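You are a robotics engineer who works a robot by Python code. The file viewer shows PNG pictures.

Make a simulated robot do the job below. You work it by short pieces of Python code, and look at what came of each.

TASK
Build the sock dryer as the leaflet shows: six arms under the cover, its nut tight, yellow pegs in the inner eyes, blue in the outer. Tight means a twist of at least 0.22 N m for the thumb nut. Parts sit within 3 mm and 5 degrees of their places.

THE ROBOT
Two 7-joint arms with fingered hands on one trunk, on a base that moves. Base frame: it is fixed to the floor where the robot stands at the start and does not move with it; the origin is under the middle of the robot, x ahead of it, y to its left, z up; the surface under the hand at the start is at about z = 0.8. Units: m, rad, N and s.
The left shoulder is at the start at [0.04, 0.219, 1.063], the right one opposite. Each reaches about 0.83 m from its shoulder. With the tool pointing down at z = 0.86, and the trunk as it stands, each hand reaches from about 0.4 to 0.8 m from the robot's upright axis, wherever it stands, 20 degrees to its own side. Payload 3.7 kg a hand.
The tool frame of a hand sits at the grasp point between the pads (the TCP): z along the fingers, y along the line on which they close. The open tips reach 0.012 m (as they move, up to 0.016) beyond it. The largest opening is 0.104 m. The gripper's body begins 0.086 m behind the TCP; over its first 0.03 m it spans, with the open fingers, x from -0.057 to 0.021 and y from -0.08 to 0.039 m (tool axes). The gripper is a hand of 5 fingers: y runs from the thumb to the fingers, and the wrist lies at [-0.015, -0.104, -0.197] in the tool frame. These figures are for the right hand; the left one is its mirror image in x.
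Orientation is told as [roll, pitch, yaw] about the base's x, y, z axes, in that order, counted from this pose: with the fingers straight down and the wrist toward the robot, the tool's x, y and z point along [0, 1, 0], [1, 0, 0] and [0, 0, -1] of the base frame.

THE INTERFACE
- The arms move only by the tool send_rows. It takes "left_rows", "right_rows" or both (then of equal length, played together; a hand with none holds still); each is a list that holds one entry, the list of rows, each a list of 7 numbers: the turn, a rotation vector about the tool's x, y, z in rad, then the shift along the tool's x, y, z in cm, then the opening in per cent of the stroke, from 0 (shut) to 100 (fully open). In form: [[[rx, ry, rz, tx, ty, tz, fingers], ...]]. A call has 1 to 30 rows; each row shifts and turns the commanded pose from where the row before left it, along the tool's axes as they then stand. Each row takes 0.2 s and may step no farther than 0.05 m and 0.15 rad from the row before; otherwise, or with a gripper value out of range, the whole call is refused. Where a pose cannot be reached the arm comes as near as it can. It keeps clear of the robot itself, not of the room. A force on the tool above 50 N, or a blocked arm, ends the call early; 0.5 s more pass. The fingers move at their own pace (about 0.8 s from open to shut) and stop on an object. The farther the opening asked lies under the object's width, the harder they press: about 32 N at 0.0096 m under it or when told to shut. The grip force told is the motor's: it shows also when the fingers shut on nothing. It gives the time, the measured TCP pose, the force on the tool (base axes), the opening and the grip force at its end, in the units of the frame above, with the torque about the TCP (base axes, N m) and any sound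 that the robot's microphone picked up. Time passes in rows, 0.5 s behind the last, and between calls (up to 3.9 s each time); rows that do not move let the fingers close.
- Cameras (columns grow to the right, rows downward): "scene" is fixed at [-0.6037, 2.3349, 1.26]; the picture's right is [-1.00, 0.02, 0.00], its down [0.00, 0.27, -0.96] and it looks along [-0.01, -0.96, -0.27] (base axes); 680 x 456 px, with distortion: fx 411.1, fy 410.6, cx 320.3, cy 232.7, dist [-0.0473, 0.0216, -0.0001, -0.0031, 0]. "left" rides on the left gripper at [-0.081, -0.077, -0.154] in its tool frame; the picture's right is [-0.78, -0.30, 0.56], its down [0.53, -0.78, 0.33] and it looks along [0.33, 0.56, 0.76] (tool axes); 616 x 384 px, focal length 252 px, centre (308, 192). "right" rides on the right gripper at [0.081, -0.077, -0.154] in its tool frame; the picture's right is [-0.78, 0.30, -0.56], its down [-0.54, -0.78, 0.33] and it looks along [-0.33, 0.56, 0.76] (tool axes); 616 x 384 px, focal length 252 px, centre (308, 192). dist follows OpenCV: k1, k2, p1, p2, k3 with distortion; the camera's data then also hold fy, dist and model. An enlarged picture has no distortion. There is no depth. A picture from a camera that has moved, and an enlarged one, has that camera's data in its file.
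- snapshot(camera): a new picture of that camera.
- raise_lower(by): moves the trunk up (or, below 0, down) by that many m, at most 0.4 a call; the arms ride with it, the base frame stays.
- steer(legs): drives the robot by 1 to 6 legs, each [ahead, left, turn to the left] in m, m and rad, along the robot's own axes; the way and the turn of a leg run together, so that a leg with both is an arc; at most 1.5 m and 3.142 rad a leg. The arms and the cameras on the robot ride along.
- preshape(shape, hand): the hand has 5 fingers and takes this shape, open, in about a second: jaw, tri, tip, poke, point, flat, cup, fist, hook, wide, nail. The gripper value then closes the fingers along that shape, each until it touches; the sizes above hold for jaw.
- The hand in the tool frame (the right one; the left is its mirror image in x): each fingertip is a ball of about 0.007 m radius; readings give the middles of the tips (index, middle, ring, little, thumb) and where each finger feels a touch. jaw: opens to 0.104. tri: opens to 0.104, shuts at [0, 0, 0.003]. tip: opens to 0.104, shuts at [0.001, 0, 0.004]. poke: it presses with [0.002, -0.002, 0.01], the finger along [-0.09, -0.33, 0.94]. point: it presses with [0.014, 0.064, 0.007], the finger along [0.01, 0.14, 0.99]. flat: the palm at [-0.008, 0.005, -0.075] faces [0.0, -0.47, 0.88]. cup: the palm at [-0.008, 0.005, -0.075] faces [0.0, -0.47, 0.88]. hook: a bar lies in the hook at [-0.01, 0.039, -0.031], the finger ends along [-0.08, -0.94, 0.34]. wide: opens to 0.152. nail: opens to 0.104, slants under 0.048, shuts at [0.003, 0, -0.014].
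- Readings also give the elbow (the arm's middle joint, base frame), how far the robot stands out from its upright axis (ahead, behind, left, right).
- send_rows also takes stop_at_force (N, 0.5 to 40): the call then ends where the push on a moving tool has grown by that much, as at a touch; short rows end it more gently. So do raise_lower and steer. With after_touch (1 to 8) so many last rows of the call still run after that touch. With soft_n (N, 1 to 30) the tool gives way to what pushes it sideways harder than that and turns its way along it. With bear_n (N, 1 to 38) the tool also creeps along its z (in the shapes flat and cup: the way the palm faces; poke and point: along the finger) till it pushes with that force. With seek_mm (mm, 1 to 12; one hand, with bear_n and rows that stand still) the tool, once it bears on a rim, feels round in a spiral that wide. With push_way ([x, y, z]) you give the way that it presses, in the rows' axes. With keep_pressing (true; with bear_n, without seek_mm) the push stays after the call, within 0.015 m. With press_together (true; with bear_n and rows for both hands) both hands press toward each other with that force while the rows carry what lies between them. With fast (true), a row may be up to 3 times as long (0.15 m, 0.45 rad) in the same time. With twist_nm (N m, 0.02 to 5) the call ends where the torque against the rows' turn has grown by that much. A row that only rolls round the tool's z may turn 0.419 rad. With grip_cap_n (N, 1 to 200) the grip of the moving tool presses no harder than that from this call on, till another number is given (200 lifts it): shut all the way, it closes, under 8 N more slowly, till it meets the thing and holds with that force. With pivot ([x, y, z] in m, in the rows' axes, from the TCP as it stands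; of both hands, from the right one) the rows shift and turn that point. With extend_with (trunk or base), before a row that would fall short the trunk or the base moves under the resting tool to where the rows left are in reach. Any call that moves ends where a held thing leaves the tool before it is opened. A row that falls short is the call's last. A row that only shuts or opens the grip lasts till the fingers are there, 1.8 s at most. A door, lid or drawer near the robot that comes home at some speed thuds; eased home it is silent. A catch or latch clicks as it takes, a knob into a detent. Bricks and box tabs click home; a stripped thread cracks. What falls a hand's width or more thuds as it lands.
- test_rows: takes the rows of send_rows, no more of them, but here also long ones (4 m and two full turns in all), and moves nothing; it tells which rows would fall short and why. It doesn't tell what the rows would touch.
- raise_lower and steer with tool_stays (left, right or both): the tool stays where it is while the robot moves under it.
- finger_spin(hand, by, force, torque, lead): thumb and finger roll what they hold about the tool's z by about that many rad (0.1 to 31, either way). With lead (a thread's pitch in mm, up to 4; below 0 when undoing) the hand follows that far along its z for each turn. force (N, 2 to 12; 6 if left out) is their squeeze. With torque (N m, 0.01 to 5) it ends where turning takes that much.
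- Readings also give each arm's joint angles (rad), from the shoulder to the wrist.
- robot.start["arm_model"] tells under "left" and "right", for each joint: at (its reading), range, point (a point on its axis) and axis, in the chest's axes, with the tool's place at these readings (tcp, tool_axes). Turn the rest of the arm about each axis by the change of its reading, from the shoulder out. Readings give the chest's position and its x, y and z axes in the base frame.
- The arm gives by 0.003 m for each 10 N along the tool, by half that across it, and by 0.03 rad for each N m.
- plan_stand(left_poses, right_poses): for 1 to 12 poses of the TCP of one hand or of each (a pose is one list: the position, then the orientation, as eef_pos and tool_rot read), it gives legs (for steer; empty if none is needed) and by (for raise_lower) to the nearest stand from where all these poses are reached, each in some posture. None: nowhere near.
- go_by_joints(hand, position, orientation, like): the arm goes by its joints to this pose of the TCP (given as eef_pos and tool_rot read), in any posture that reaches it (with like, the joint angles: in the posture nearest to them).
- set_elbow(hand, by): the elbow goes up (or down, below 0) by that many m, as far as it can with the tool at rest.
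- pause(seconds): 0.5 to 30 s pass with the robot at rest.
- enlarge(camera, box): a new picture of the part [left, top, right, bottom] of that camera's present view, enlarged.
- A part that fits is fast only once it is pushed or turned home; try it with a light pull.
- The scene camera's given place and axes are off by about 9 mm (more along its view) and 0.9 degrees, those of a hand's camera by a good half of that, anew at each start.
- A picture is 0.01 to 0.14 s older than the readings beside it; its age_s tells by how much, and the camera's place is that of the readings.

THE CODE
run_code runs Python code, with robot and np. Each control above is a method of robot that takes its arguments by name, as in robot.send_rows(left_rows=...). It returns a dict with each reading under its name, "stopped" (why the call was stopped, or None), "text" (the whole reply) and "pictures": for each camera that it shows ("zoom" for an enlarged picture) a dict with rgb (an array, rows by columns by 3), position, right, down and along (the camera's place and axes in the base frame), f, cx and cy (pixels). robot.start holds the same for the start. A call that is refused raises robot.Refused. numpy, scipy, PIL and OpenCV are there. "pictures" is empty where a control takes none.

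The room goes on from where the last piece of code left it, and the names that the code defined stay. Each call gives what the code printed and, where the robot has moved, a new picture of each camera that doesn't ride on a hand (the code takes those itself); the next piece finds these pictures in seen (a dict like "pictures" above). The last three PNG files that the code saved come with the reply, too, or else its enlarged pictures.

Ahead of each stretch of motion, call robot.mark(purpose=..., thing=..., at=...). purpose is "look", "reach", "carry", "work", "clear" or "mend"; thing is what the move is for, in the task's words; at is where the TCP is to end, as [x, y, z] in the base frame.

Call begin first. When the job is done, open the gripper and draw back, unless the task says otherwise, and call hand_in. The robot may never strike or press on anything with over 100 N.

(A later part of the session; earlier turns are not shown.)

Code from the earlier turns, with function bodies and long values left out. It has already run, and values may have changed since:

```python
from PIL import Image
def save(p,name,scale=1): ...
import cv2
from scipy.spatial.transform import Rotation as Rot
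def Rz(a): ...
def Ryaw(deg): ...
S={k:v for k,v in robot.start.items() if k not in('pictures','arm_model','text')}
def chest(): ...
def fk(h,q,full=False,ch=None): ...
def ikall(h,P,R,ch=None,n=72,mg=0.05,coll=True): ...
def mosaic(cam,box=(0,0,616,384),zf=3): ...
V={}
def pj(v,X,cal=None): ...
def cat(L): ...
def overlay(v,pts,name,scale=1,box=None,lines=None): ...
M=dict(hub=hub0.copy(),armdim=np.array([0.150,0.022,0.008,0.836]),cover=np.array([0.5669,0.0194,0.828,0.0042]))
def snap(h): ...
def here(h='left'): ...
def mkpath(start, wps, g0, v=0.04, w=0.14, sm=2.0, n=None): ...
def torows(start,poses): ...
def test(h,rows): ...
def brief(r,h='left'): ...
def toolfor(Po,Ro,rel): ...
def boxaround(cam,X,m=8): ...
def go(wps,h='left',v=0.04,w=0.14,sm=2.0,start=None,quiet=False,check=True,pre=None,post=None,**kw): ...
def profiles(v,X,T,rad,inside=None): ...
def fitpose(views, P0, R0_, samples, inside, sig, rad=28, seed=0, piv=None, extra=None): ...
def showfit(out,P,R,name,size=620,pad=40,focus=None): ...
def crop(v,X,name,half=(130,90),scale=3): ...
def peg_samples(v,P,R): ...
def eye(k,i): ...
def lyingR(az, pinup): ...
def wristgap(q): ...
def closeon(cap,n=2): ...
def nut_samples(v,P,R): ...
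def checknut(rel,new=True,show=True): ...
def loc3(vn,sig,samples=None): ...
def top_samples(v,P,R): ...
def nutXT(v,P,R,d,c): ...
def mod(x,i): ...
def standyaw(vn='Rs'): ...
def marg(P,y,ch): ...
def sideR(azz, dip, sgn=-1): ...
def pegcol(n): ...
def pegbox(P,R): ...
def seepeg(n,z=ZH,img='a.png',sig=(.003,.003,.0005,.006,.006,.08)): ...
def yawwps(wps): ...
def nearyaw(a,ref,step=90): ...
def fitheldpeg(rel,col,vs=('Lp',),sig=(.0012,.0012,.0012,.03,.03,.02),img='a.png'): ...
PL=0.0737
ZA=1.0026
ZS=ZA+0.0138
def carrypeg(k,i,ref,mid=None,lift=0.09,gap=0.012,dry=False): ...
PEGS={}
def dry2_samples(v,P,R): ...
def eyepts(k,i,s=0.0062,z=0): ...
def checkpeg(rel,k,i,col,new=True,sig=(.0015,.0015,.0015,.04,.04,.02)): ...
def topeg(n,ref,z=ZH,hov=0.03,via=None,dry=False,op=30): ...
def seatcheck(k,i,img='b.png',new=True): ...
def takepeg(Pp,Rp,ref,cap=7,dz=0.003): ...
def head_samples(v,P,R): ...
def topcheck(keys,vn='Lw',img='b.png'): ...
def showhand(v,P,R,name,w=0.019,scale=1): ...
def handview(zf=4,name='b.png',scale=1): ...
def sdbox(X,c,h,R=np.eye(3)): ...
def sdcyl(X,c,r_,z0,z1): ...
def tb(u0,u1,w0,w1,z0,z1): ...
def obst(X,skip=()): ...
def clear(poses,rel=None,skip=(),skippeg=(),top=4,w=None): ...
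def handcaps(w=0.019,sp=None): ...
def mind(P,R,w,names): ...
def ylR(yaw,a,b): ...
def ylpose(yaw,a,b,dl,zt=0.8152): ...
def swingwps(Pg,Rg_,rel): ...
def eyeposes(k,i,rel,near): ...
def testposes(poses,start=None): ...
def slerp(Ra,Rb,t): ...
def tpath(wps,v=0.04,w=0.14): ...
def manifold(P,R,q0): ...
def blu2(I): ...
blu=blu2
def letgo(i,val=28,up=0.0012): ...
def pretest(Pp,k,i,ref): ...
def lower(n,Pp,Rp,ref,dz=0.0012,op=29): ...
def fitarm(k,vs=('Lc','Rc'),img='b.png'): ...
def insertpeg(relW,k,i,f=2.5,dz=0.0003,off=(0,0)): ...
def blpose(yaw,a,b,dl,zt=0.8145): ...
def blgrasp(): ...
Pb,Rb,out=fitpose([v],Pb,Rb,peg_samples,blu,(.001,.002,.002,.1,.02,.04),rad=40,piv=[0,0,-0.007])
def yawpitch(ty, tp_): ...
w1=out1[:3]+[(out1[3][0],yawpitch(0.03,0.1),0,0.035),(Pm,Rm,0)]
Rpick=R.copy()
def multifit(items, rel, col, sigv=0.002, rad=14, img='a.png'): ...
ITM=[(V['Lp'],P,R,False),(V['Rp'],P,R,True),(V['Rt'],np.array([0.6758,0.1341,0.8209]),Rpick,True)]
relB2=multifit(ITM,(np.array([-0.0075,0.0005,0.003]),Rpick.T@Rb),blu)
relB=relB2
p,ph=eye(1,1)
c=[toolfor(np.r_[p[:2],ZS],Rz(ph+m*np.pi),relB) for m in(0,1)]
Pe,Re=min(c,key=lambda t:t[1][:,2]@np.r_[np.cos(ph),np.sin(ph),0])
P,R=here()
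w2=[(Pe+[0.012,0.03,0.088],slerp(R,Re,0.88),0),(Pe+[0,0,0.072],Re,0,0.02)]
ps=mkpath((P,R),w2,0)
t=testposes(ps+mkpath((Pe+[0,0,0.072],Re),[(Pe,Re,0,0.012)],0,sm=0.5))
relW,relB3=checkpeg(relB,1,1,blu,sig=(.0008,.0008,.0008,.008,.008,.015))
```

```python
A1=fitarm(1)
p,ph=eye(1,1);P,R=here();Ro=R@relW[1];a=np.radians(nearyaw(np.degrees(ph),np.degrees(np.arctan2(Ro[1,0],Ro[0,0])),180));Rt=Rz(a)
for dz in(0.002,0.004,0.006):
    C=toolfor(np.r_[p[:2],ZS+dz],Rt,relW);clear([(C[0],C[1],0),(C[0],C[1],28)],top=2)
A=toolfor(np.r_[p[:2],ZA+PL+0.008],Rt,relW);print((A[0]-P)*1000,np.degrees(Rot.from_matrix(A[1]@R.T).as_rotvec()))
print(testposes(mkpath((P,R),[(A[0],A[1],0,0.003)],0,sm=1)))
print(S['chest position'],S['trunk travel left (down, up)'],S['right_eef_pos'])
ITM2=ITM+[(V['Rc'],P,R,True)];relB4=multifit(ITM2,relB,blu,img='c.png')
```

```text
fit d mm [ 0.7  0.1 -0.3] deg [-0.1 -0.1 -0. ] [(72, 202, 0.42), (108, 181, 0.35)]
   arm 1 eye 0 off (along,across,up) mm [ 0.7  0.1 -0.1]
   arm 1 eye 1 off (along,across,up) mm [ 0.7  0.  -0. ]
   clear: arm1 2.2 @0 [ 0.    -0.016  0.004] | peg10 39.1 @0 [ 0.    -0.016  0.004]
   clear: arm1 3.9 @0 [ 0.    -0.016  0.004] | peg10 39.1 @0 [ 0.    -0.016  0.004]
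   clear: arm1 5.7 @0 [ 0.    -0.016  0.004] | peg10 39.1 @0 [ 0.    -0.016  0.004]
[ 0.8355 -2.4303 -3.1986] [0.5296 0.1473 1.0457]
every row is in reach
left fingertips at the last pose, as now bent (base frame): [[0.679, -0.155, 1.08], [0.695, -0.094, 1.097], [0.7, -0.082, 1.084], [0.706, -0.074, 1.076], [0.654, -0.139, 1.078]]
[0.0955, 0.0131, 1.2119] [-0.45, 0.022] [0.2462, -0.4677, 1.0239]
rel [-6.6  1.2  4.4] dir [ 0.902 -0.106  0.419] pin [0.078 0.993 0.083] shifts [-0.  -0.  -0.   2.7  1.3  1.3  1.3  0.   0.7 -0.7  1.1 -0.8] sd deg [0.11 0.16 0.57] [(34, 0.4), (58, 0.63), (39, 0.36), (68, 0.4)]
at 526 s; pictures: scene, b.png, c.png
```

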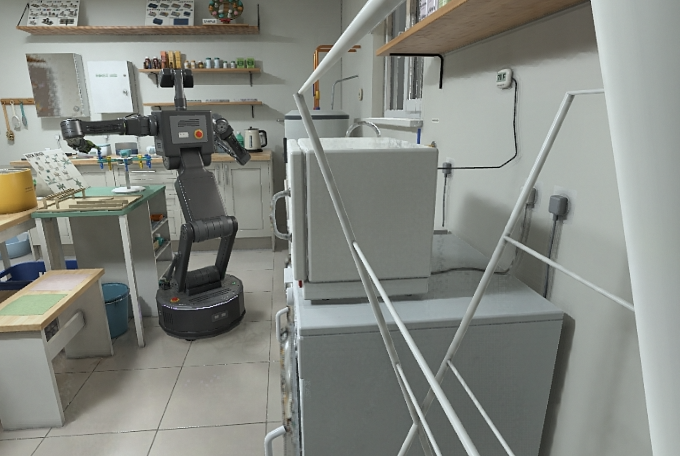

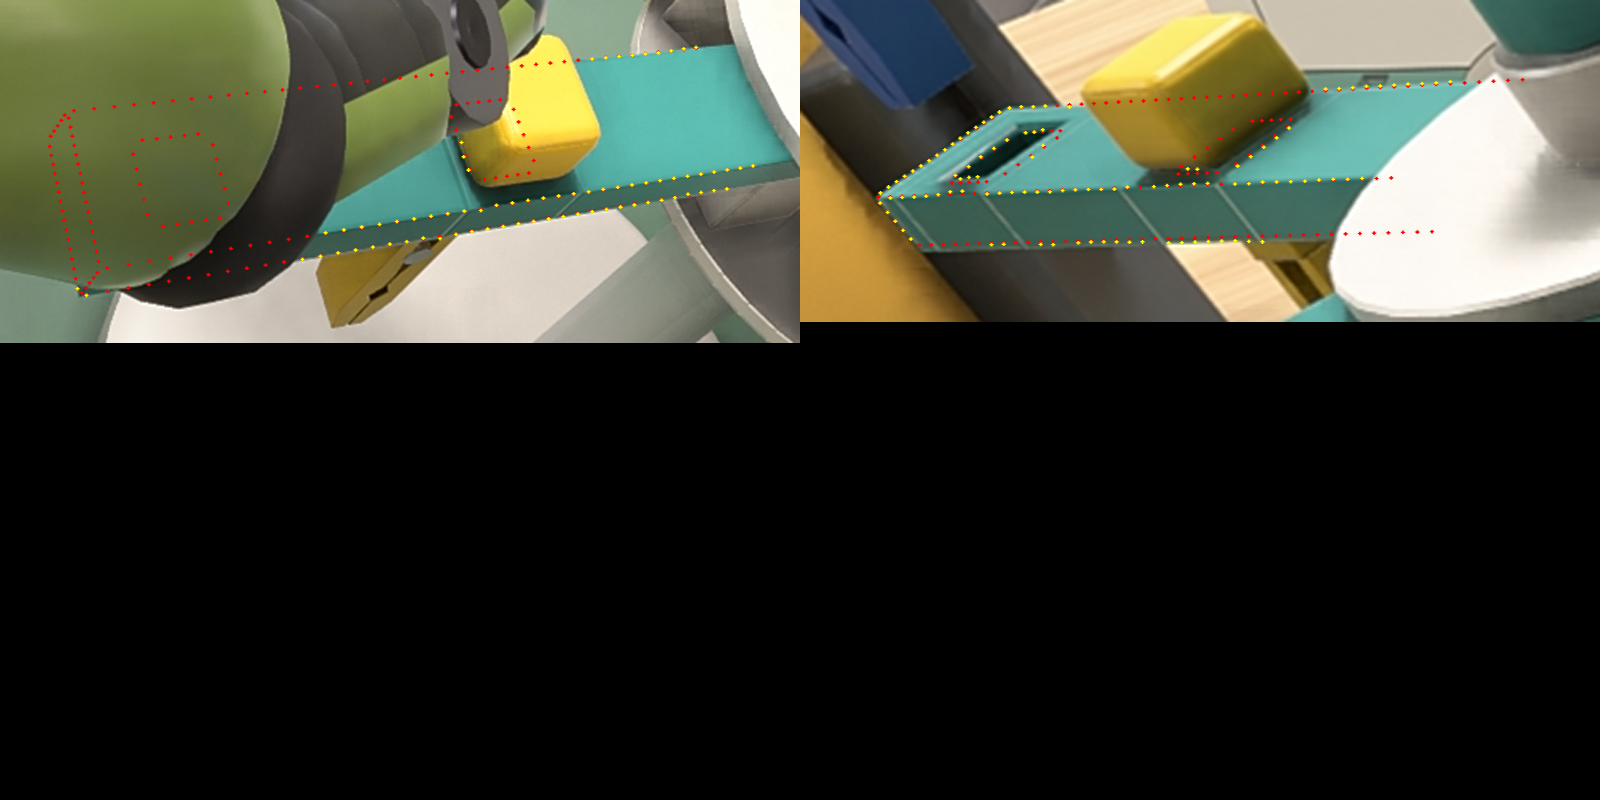

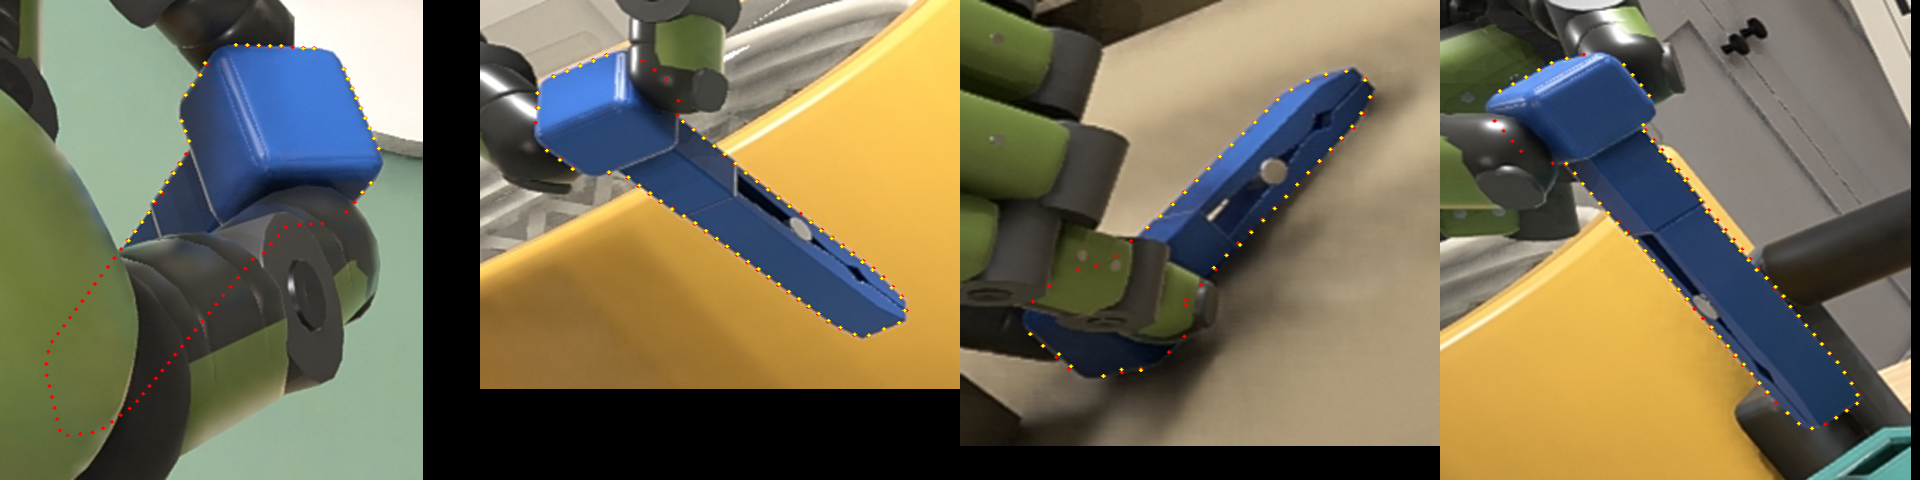

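```python
A=toolfor(np.r_[p[:2]+0.0004*np.array([np.cos(ph),np.sin(ph)]),ZA+PL+0.008],Rt,relW)
r=go([(A[0],A[1],0,0.003)],sm=1.0)
relW,relB3=checkpeg(relB4,1,1,blu,sig=(.0008,.0008,.0008,.008,.008,.015))
```

```text
t 527.1 stopped None | left [0.6698, -0.1446, 1.0806] [-65.4  -6.1 -31.5] F [-0.1, -0.1, 0.4] T [0.01, 0.02, -0.01] w 0.0136 gf 7.6
   rows 3 err mm [ 0.7 -1.7  0.2] deg [0.01 0.17 0.08] q [ 1.64  1.68 -1.88  1.9   2.84 -0.26 -0.21]
   fit d mm [ 1.1 -1.   1.9] deg [ 0. -0.  0.] [(420, 741, 0.51)]
   fit d mm [ 0.1 -2.   2. ] deg [0.1 0.1 0.1] [(316, 767, 0.69)]
   fit d mm [-0.7 -0.5  1. ] deg [-0.   0.2 -0.3] [(34, 90, 0.24), (67, 76, 0.37)]
foot-eye mm (along,across,up) [-0.5 -0.5  7.8] head [-0.3 -0.5 81.5] yaw err -0.2 rel mm [-7.3  0.8  3.4]
at 527 s; pictures: scene, a.png
```

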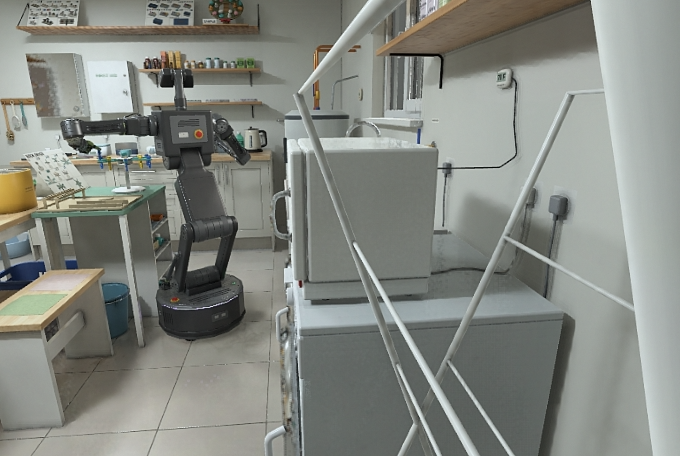

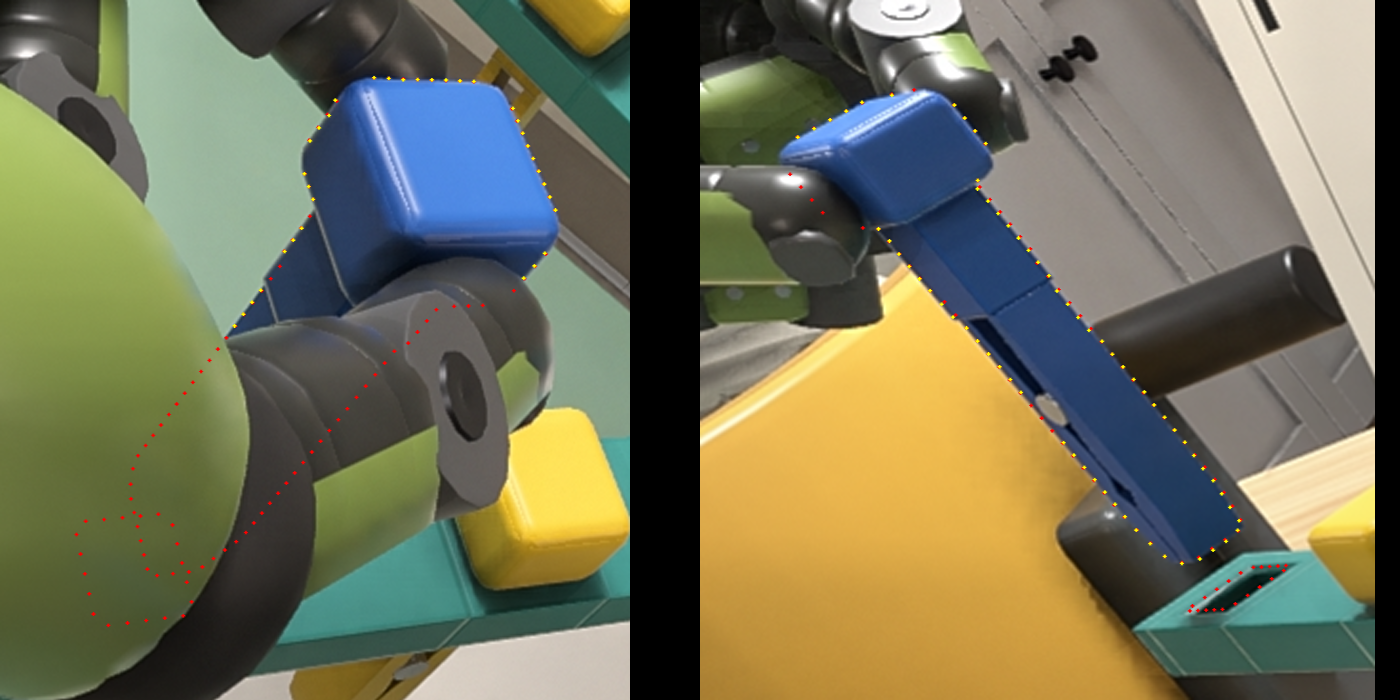

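```python
r=robot.raise_lower(by=-0.065,stop_at_force=2.5);brief(r);print(S['chest position'],S['left_joint angles'],S['right_eef_pos'])
relW,relB3=checkpeg(relB4,1,1,blu,sig=(.0008,.0008,.0008,.015,.015,.015))
```

```text
t 528.9 stopped the force on the tool changed by as much as was asked; the commanded pose is now the measured one | left [0.6695, -0.1446, 1.0701] [-65.4  -6.1 -31.5] F [0.3, 0.0, -0.4] T [0.02, 0.02, 0.01] w 0.0137 gf 7.7
    stopped: the force on the tool changed by as much as was asked; the commanded pose is now the measured one
[0.0963, 0.0132, 1.2025] [1.749, 1.681, -1.976, 1.901, 2.784, -0.26, -0.155] [0.2474, -0.4692, 1.0122]
   fit d mm [ 1.8 -0.2  1.9] deg [ 0.  -0.1  0.1] [(411, 741, 0.54)]
   fit d mm [-2.3 -1.1  0.2] deg [ 0.   0.4 -0.1] [(319, 768, 0.6)]
   fit d mm [-0.8 -1.   3.1] deg [ 0.   0.1 -0. ] [(35, 90, 0.28), (71, 78, 0.43)]
foot-eye mm (along,across,up) [-0.5 -0.5 -0.4] head [-0.1 -0.6 73.3] yaw err 0.0 rel mm [-9.1  0.6  2.3]
at 529 s; pictures: scene, a.png
```

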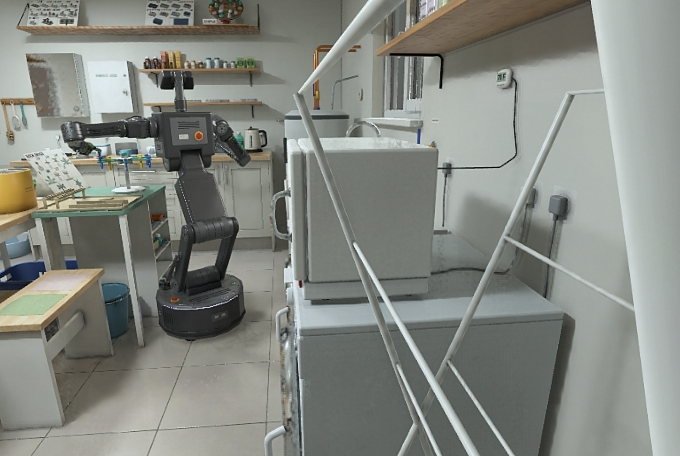

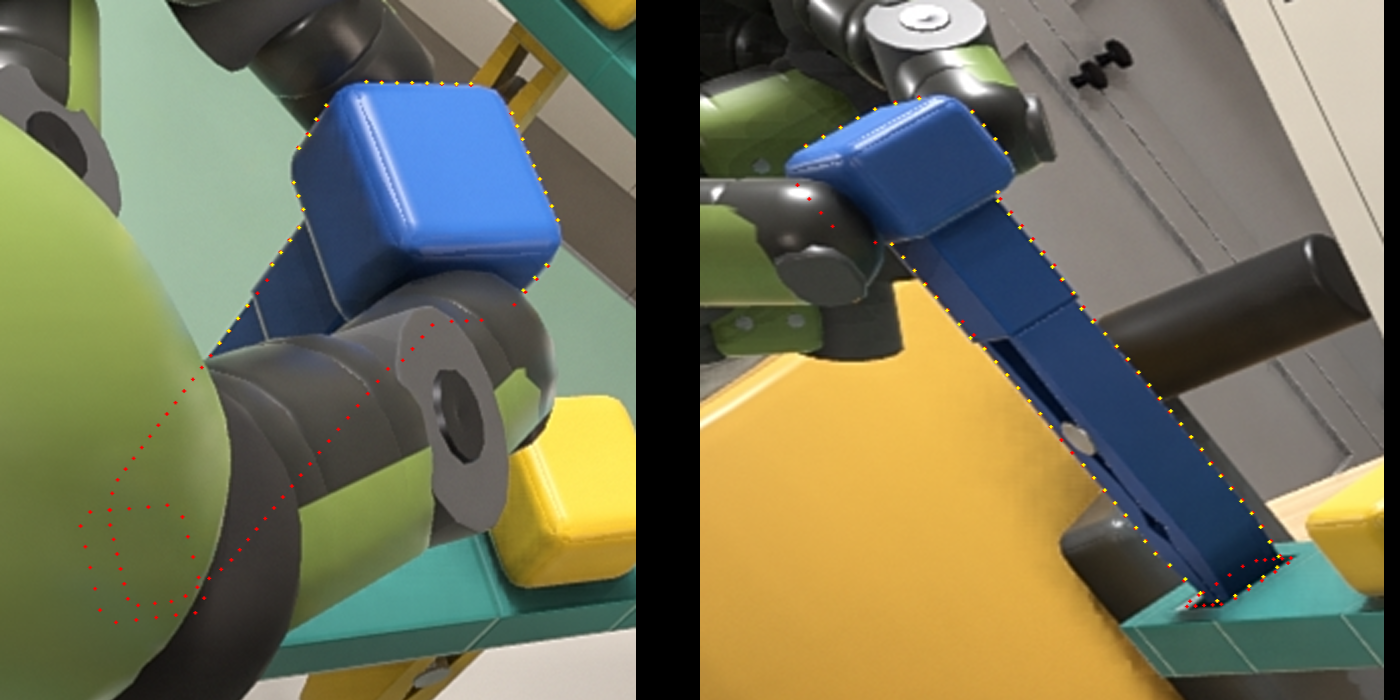

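```python
v=V['Rc'];c=crop(v,p,'b.png',half=(70,50),scale=8)
P,R=here();Po=P+R@relW[0];Ro=R@relW[1]
ft=Po+np.array([[.003,.005,-PL],[-.003,.005,-PL],[-.003,-.005,-PL],[.003,-.005,-PL]])@Ro.T
overlay(c,[],'c.png',lines=[pj(c,eyepts(1,1,0.0075)),pj(c,ft)])
save(crop(V['Lc'],p,None,half=(260,200),scale=2),'a.png')
```

```text
at 529 s; pictures: b.png, c.png, a.png
```

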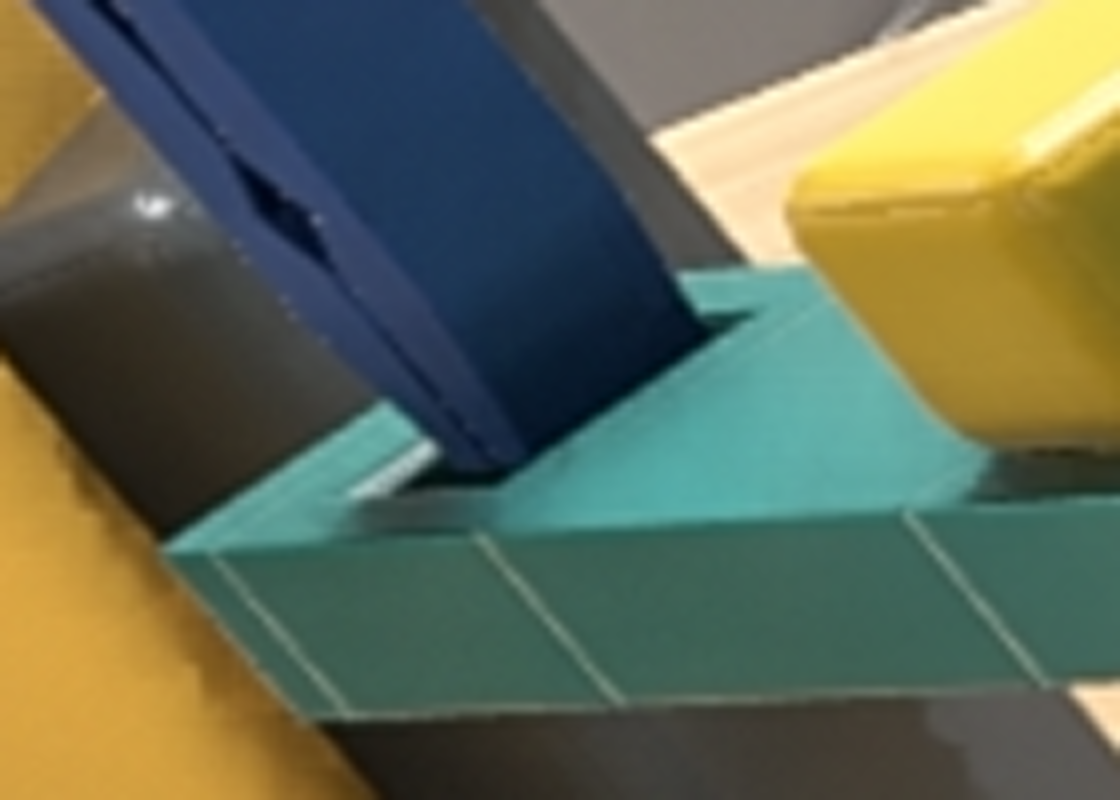

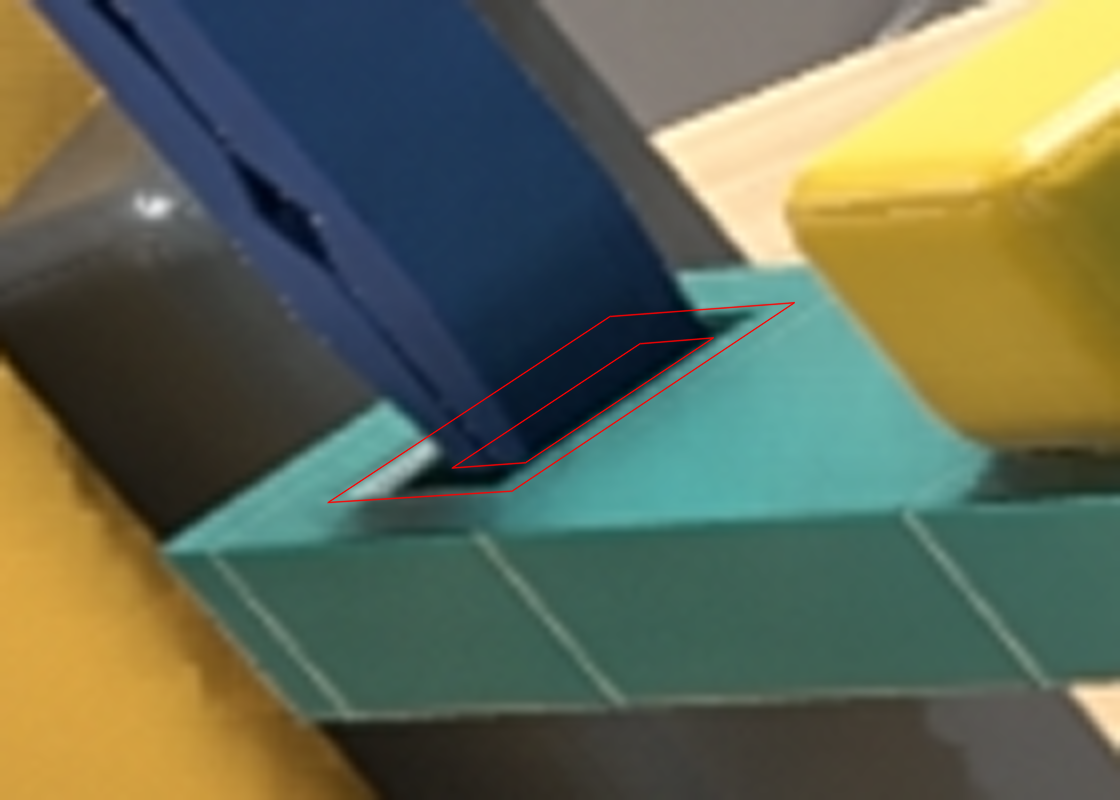

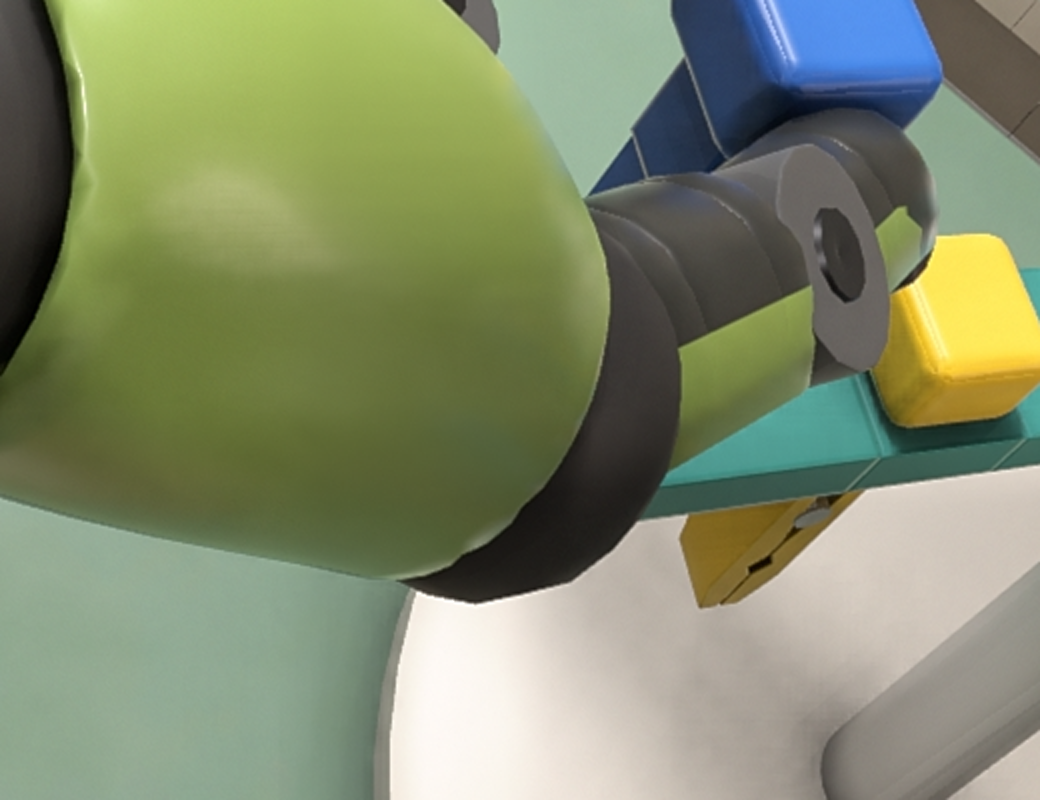

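```python
sc=snap('scene');u=pj(sc,p)[0];print(u)
acc=[]
for j in range(6):
    v=mosaic('scene',(u[0]-25,u[1]-25,u[0]+35,u[1]+25),6);acc.append(v['rgb'].astype(np.float32))
v['rgb']=np.mean(acc,0).astype(np.uint8);V['Sz']=v;save(v,'a.png',3.5)
print(S['left_fingertips'],S.get('left_touch'))
```

```text
[ 98.8374 160.6805]
[[0.0004, 0.0136, 0.0036], [0.0087, -0.002, -0.0584], [0.0251, -0.0038, -0.0653], [0.0369, -0.0048, -0.0714], [-0.0011, -0.0146, 0.0034]] [[-0.0012, 0.0092, 0.0042], None, None, None, [-0.0015, -0.0103, 0.0034]]
at 529 s; pictures: a.png
```

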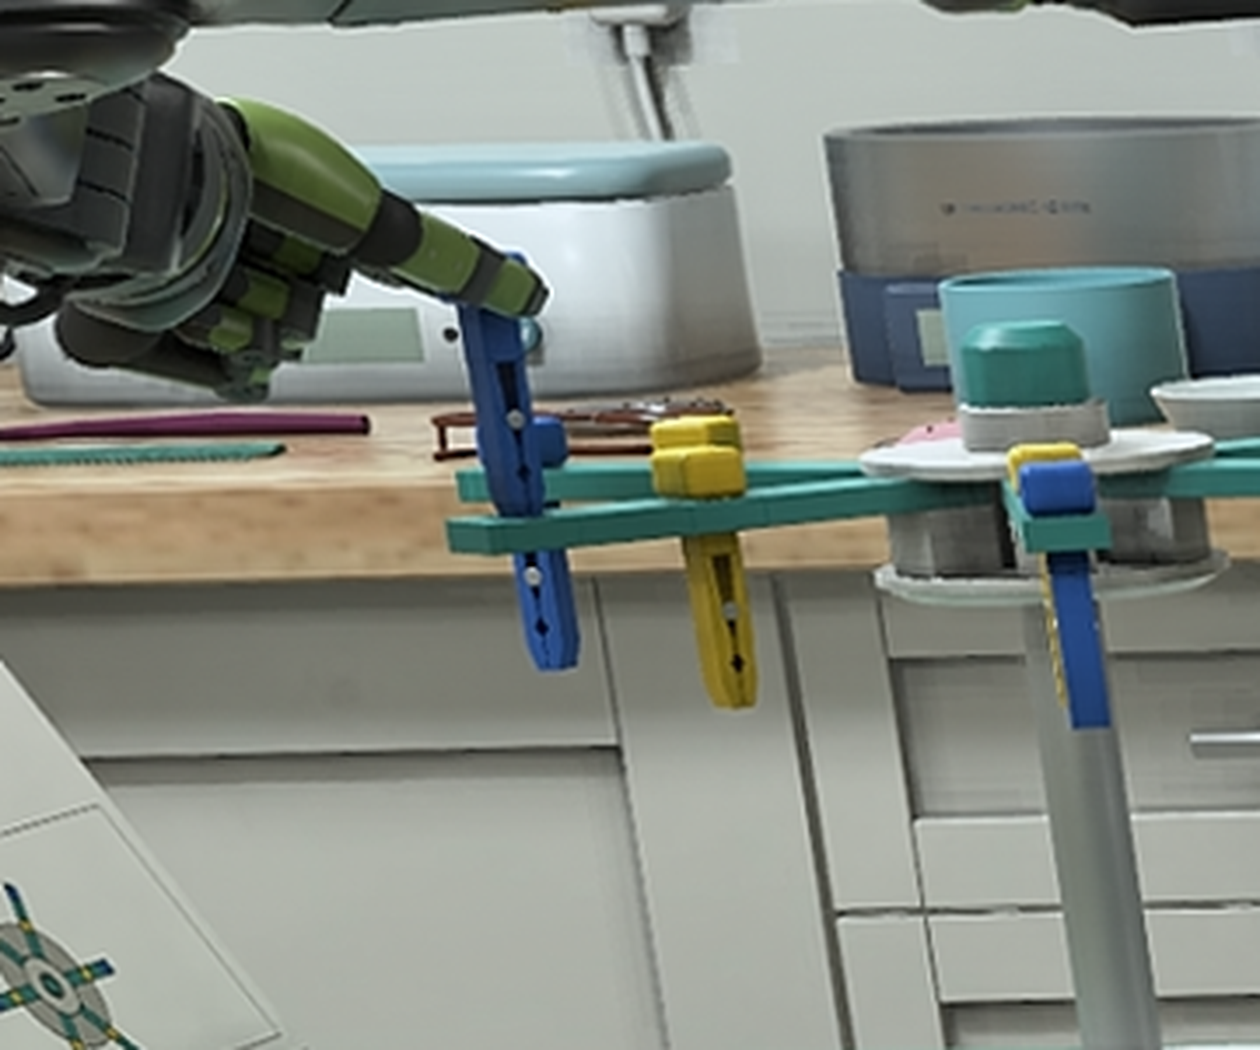

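```python
def full_samples(v,P,R):
    X,T=dry2_samples(v,P,R);L=[(X,T)]
    for (k,i) in PEGS:
        pp,ph_=eye(k,i);Pk=np.r_[pp[:2],ZS];x,t=peg_samples(v,Pk,Rz(ph_));ok=(x[:,2]>-0.0135)|(x[:,2]<-0.028);L.append((Pk+x[ok]@Rz(ph_).T-M['hub'][:3],t[ok]@Rz(ph_).T))
    return cat(L)
v=dict(V['Sz']);v['rgb']=cv2.resize(v['rgb'],None,fx=3,fy=3,interpolation=cv2.INTER_CUBIC);v['f']*=3;v['cx']*=3;v['cy']*=3
for k_ in('sm','fix'):v.pop(k_,None)
V['S3']=v
loc3('S3',(.005,.005,.005,.002,.002,.002),full_samples)
Pq,Rq,out=fitpose([v],M['hub'][:3].copy(),np.eye(3),full_samples,None,(.0005,.0005,.0005,.001,.001,.001),rad=8)
p2,R2,o2=fitpose([v],Po,Ro,peg_samples,blu,(.003,.003,.0005,.02,.02,.01),rad=20,piv=[0,0,-0.037])
print('scene only: foot',(Rz(ph).T@(p2+R2@[0,0,-PL]-p)*1000).round(1),'head',(Rz(ph).T@(p2-p)*1000).round(1))
c=crop(v,p+[0,0,0.015],None,half=(170,190),scale=2.5)
overlay(c,[pj(c,M['hub'][:3]+full_samples(v,M['hub'][:3],np.eye(3))[0]),pj(c,Po+peg_samples(v,Po,Ro)[0]@Ro.T)],'a.png')
```

```text
fit d mm [-0.2  1.3  0.7] deg [-0.3 -0.  -0. ] [(466, 1410, 0.83)]
   fit d mm [0.  0.  0.1] deg [-0.  0. -0.] [(467, 1412, 0.79)]
   fit d mm [1.5 2.1 0.6] deg [ 0.   0.  -0.2] [(48, 70, 0.43)]
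scene only: foot [-1.9 -2.7  0.3] head [-1.6 -2.7 74. ]
at 529 s; pictures: a.png
```

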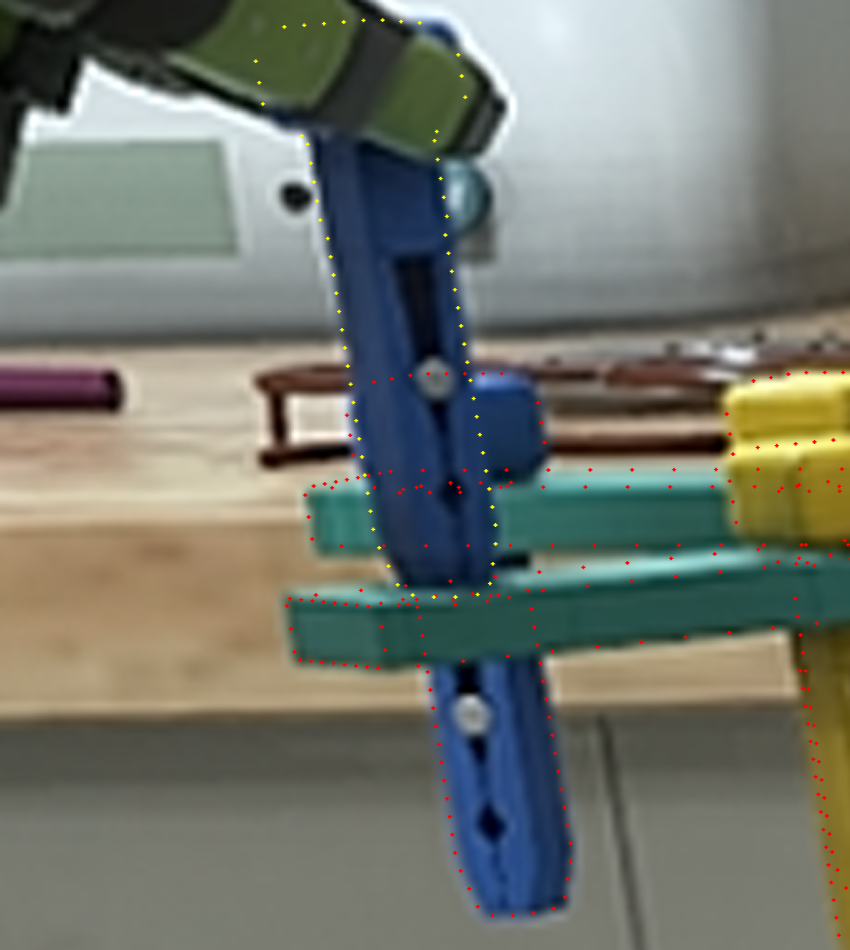

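```python
def tcrop(v):
    # the same piece of the left camera's picture, at one scale
    s=v['f']/252.5;x0=v['cx']+(270-308)*s;y0=v['cy']+(195-192)*s
    A=np.array([[8/s,0,-x0*8/s],[0,8/s,-y0*8/s]]);return cv2.warpAffine(v['rgb'],A,(560,640),flags=cv2.INTER_CUBIC)
a_,b_=tcrop(ITM[0][0]),tcrop(V['Lc']);save(np.concatenate([a_,b_,(a_//2+b_//2)],1),'a.png')
r=robot.pause(seconds=0.5);print(r['left_mean force'],r['left_torque'],r['left_touch'] if 'left_touch' in r else None)
```

```text
[-0.12, -0.25, -0.29] [-0.04, 0.0, 0.01] [[-0.0006, 0.0092, 0.004], None, None, None, [0.0003, -0.0104, 0.002]]
at 529 s; pictures: scene, a.png
```

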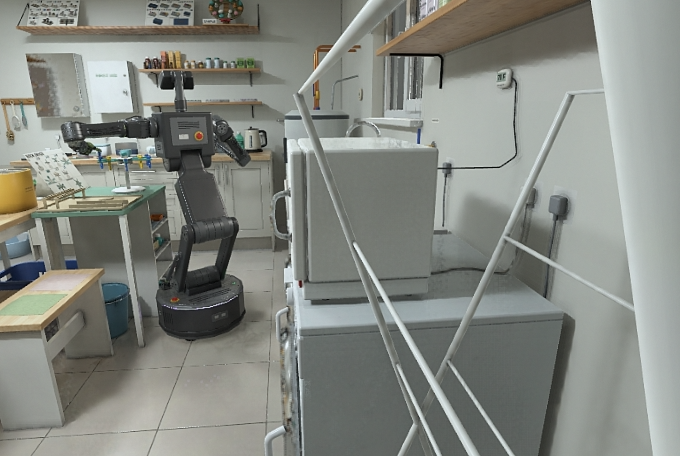

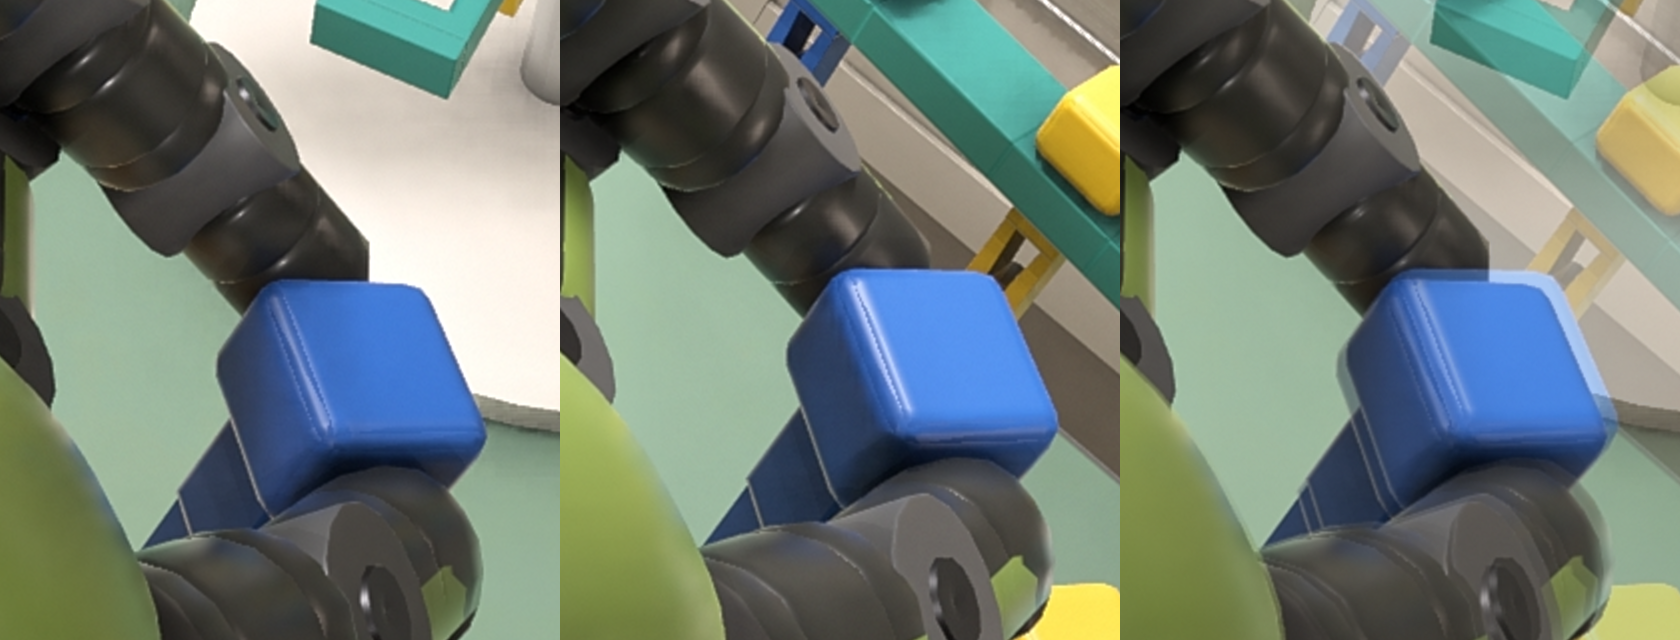

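```python
P,R=here();q=np.array(S['left_joint angles']);ch=chest()
Pf,Rf=fk('left',q,True,ch)[:2];print('fk err',(Pf-P)*1000)
for d in np.arange(0,0.061,0.005):
    Q,E,Mg=ikall('left',Pf-[0,0,d],Rf,ch,n=720,mg=-0.05);k=(Q[:,5]<0)&(Q[:,0]>1.0)&(Q[:,2]<-1)&(Q[:,4]>0)&(E[:,1]>0.2)
    j=np.where(k)[0][Mg[k].argmax()];print(round(d,3),Q[j].round(2),E[j].round(3),Mg[j].round(3))
print(test('left',torows((P,R),[(P-[0,0,0.004*j],R,0) for j in range(1,15)])))
```

```text
fk err [-2.6205  0.5154  1.5968]
0.0 [ 2.11  1.71 -2.29  1.9   2.57 -0.29  0.03] [0.53  0.327 1.177] 0.275
0.005 [ 2.11  1.71 -2.31  1.9   2.62 -0.28 -0.03] [0.531 0.326 1.177] 0.243
0.01 [ 2.15  1.71 -2.36  1.89  2.65 -0.27 -0.06] [0.531 0.326 1.175] 0.205
0.015 [ 2.15  1.7  -2.38  1.89  2.7  -0.27 -0.12] [0.532 0.325 1.175] 0.161
0.02 [ 2.2   1.7  -2.44  1.88  2.73 -0.26 -0.16] [0.532 0.324 1.173] 0.128
0.025 [ 2.24  1.71 -2.49  1.88  2.76 -0.26 -0.2 ] [0.533 0.324 1.171] 0.074
0.03 [ 2.25  1.7  -2.52  1.87  2.82 -0.26 -0.26] [0.533 0.323 1.171] 0.043
0.035 [ 2.3   1.7  -2.58  1.87  2.85 -0.26 -0.3 ] [0.534 0.322 1.169] -0.013
0.04 [ 2.32  1.7  -2.62  1.86  2.91 -0.25 -0.37] [0.535 0.321 1.169] -0.05
Traceback (most recent call last):
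  File "code198", line 5, in <module>
    j=np.where(k)[0][Mg[k].argmax()];print(round(d,3),Q[j].round(2),E[j].round(3),Mg[j].round(3))
                     ~~~~~~~~~~~~^^
ValueError: attempt to get argmax of an empty sequence
at 529 s; pictures: none, as the robot has not moved
```

```python
r=go([(P-[0,0,0.006],R,0,0.002),(P-[0,0,0.022],R,0,0.004)],sm=1.0,stop_at_force=2.5)
relW,relB3=checkpeg(relB3,1,1,blu,sig=(.0008,.0008,.0008,.015,.015,.015))
```

```text
t 531.5 stopped None | left [0.6695, -0.1441, 1.0494] [-65.4  -6.1 -31.5] F [-1.1, 0.4, -0.8] T [0.0, 0.01, -0.02] w 0.0132 gf 8.1
   rows 8 err mm [-1.2 -1.2 -0.8] deg [ 0.09  0.12 -0.01] q [ 2.05  1.68 -2.32  1.88  2.88 -0.25 -0.3 ]
   fit d mm [ 0.4 -0.8  1.3] deg [0.2 0.  0. ] [(412, 751, 0.55)]
   fit d mm [-2.3 -0.9  0.5] deg [ 0.   0.3 -0.1] [(323, 768, 0.64)]
   fit d mm [ 0.3 -0.3 -0.8] deg [ 0.1  1.3 -0.2] [(35, 91, 0.32), (50, 71, 0.44)]
foot-eye mm (along,across,up) [  0.3  -0.6 -22.9] head [-1.  -0.3 50.8] yaw err -0.2 rel mm [-8.6  0.2  3. ]
at 532 s; pictures: scene, a.png
```

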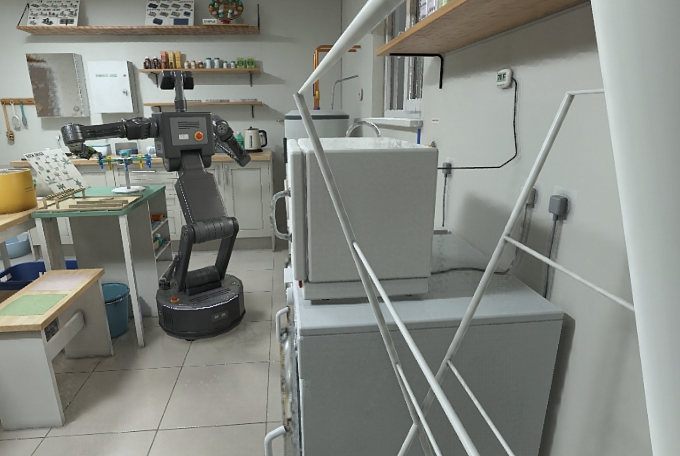

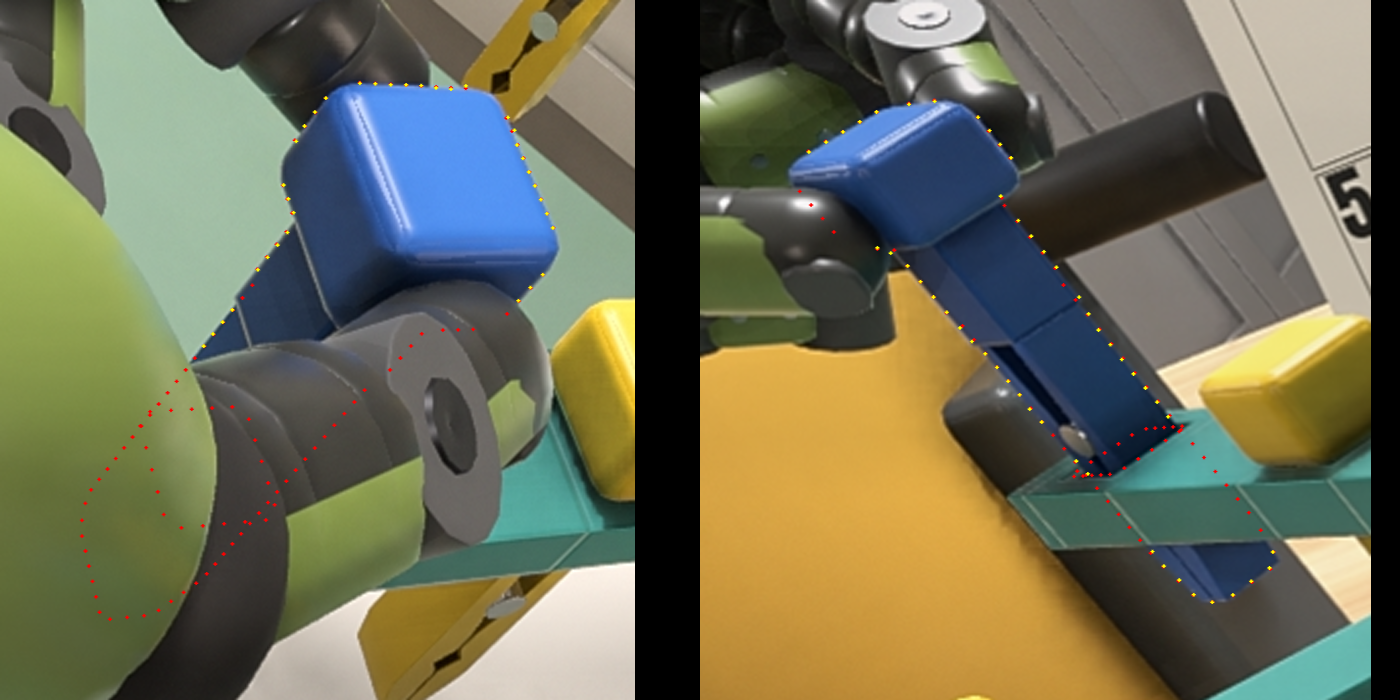

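```python
r=robot.raise_lower(by=-0.033,stop_at_force=3.5);brief(r);print(S['chest position'],S['left_joint angles'])
relW,relB3=checkpeg(relB3,1,1,blu,sig=(.0008,.0008,.0008,.015,.015,.015))
```

```text
t 534.1 stopped None | left [0.6694, -0.1451, 1.0154] [-65.4  -6.1 -31.5] F [-1.0, 0.6, 0.1] T [0.01, -0.02, 0.01] w 0.0139 gf 8.1
[0.0948, 0.0141, 1.1719] [2.098, 1.684, -2.374, 1.876, 2.873, -0.253, -0.295]
   fit d mm [1.2 0.5 1.3] deg [ 0.2  0.1 -0.1] [(448, 758, 0.64)]
   fit d mm [-1.3 -0.8  3.4] deg [0.1 0.  0. ] [(334, 776, 0.61)]
   fit d mm [-0.5 -0.2 -0.4] deg [ 1.4  0.4 -0.6] [(26, 90, 0.35), (14, 70, 0.53)]
foot-eye mm (along,across,up) [  0.9  -1.7 -56.2] head [-1.1  0.4 17.4] yaw err -0.6 rel mm [-8.1 -0.1  2.7]
at 534 s; pictures: scene, a.png
```

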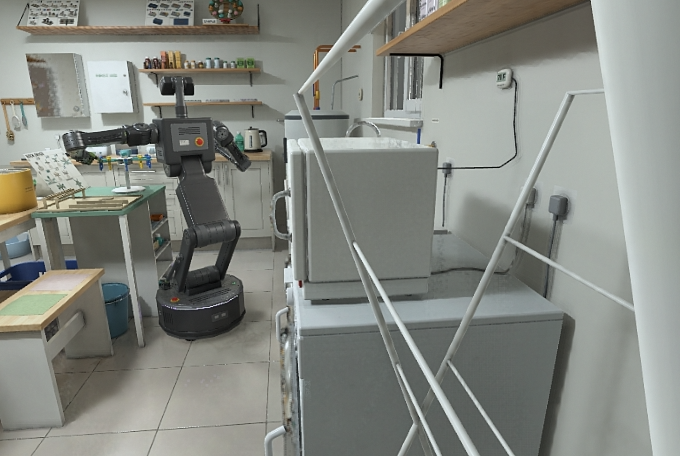

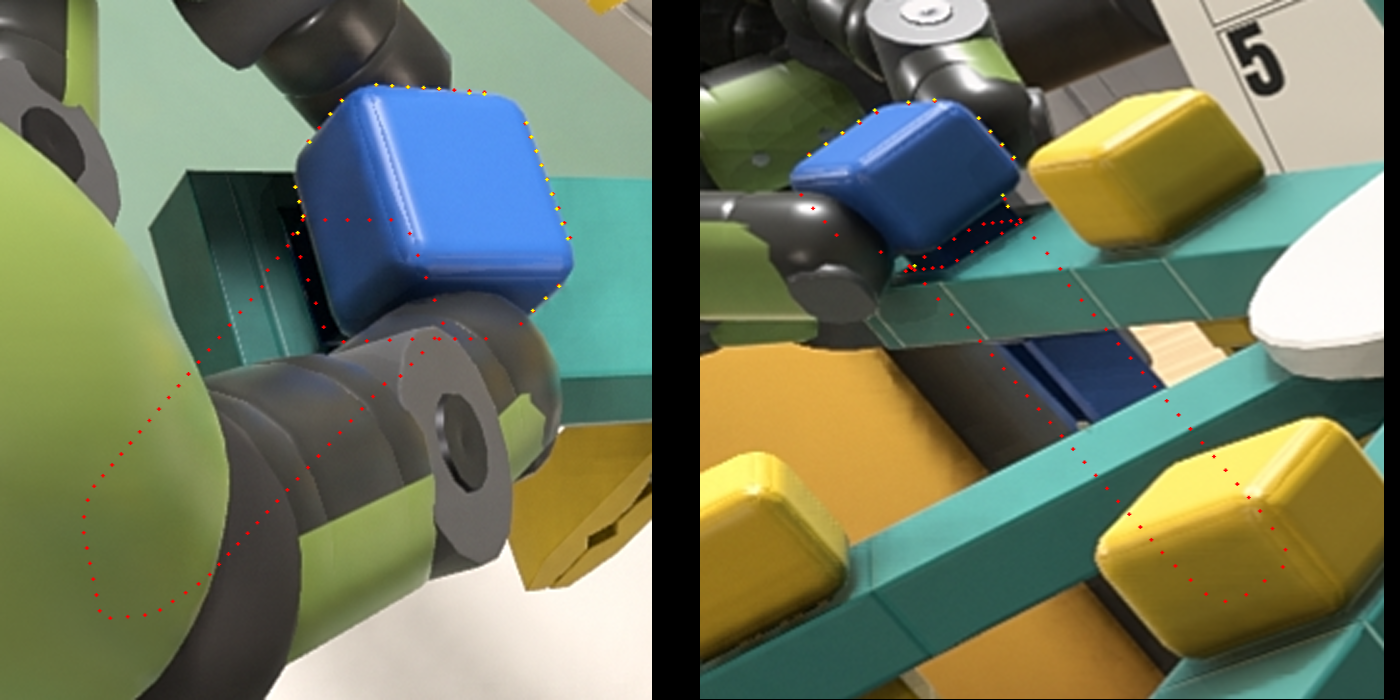

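```python
PEGS[(1,1)]='BL'
P,R=here();Pc_=np.array([0.70,-0.035,1.12]);Rc2=slerp(R,Ryaw(-60),0.25)
wps=[(P+[0.002,0.004,0.025],R,30,0.015),(P+[0.012,0.035,0.06],slerp(R,Rc2,0.3),60),(Pc_,Rc2,100)]
poses=mkpath((P,R),wps,28);clear(poses[1:],top=4);t=testposes(poses);print(t)
cam=dict(position=Pc_+Rc2@[-0.081,-0.077,-0.154],right=Rc2@[-0.78,-0.30,0.56],down=Rc2@[0.53,-0.78,0.33],along=Rc2@[0.33,0.56,0.76],f=252,cx=308,cy=192,cam='left')
print(pj(cam,np.array([eye(k,1)[0] for k in range(-2,4)])).round())
```

```text
clear: peg11 5.3 @0 [ 0.    -0.022  0.004] | arm1 15.1 @0 [ 0.    -0.022  0.004] | peg10 42.1 @0 [ 0.    -0.022  0.004] | cover 106.8 @0 [ 0.    -0.022  0.004]
every row is in reach
left fingertips at the last pose, as now bent (base frame): [[0.706, -0.047, 1.12], [0.725, 0.008, 1.152], [0.734, 0.02, 1.144], [0.741, 0.03, 1.138], [0.685, -0.028, 1.116]]
[[502. 208.]
 [419. 166.]
 [355. 177.]
 [359. 253.]
 [484. 339.]
 [556. 292.]]
at 534 s; pictures: scene
```

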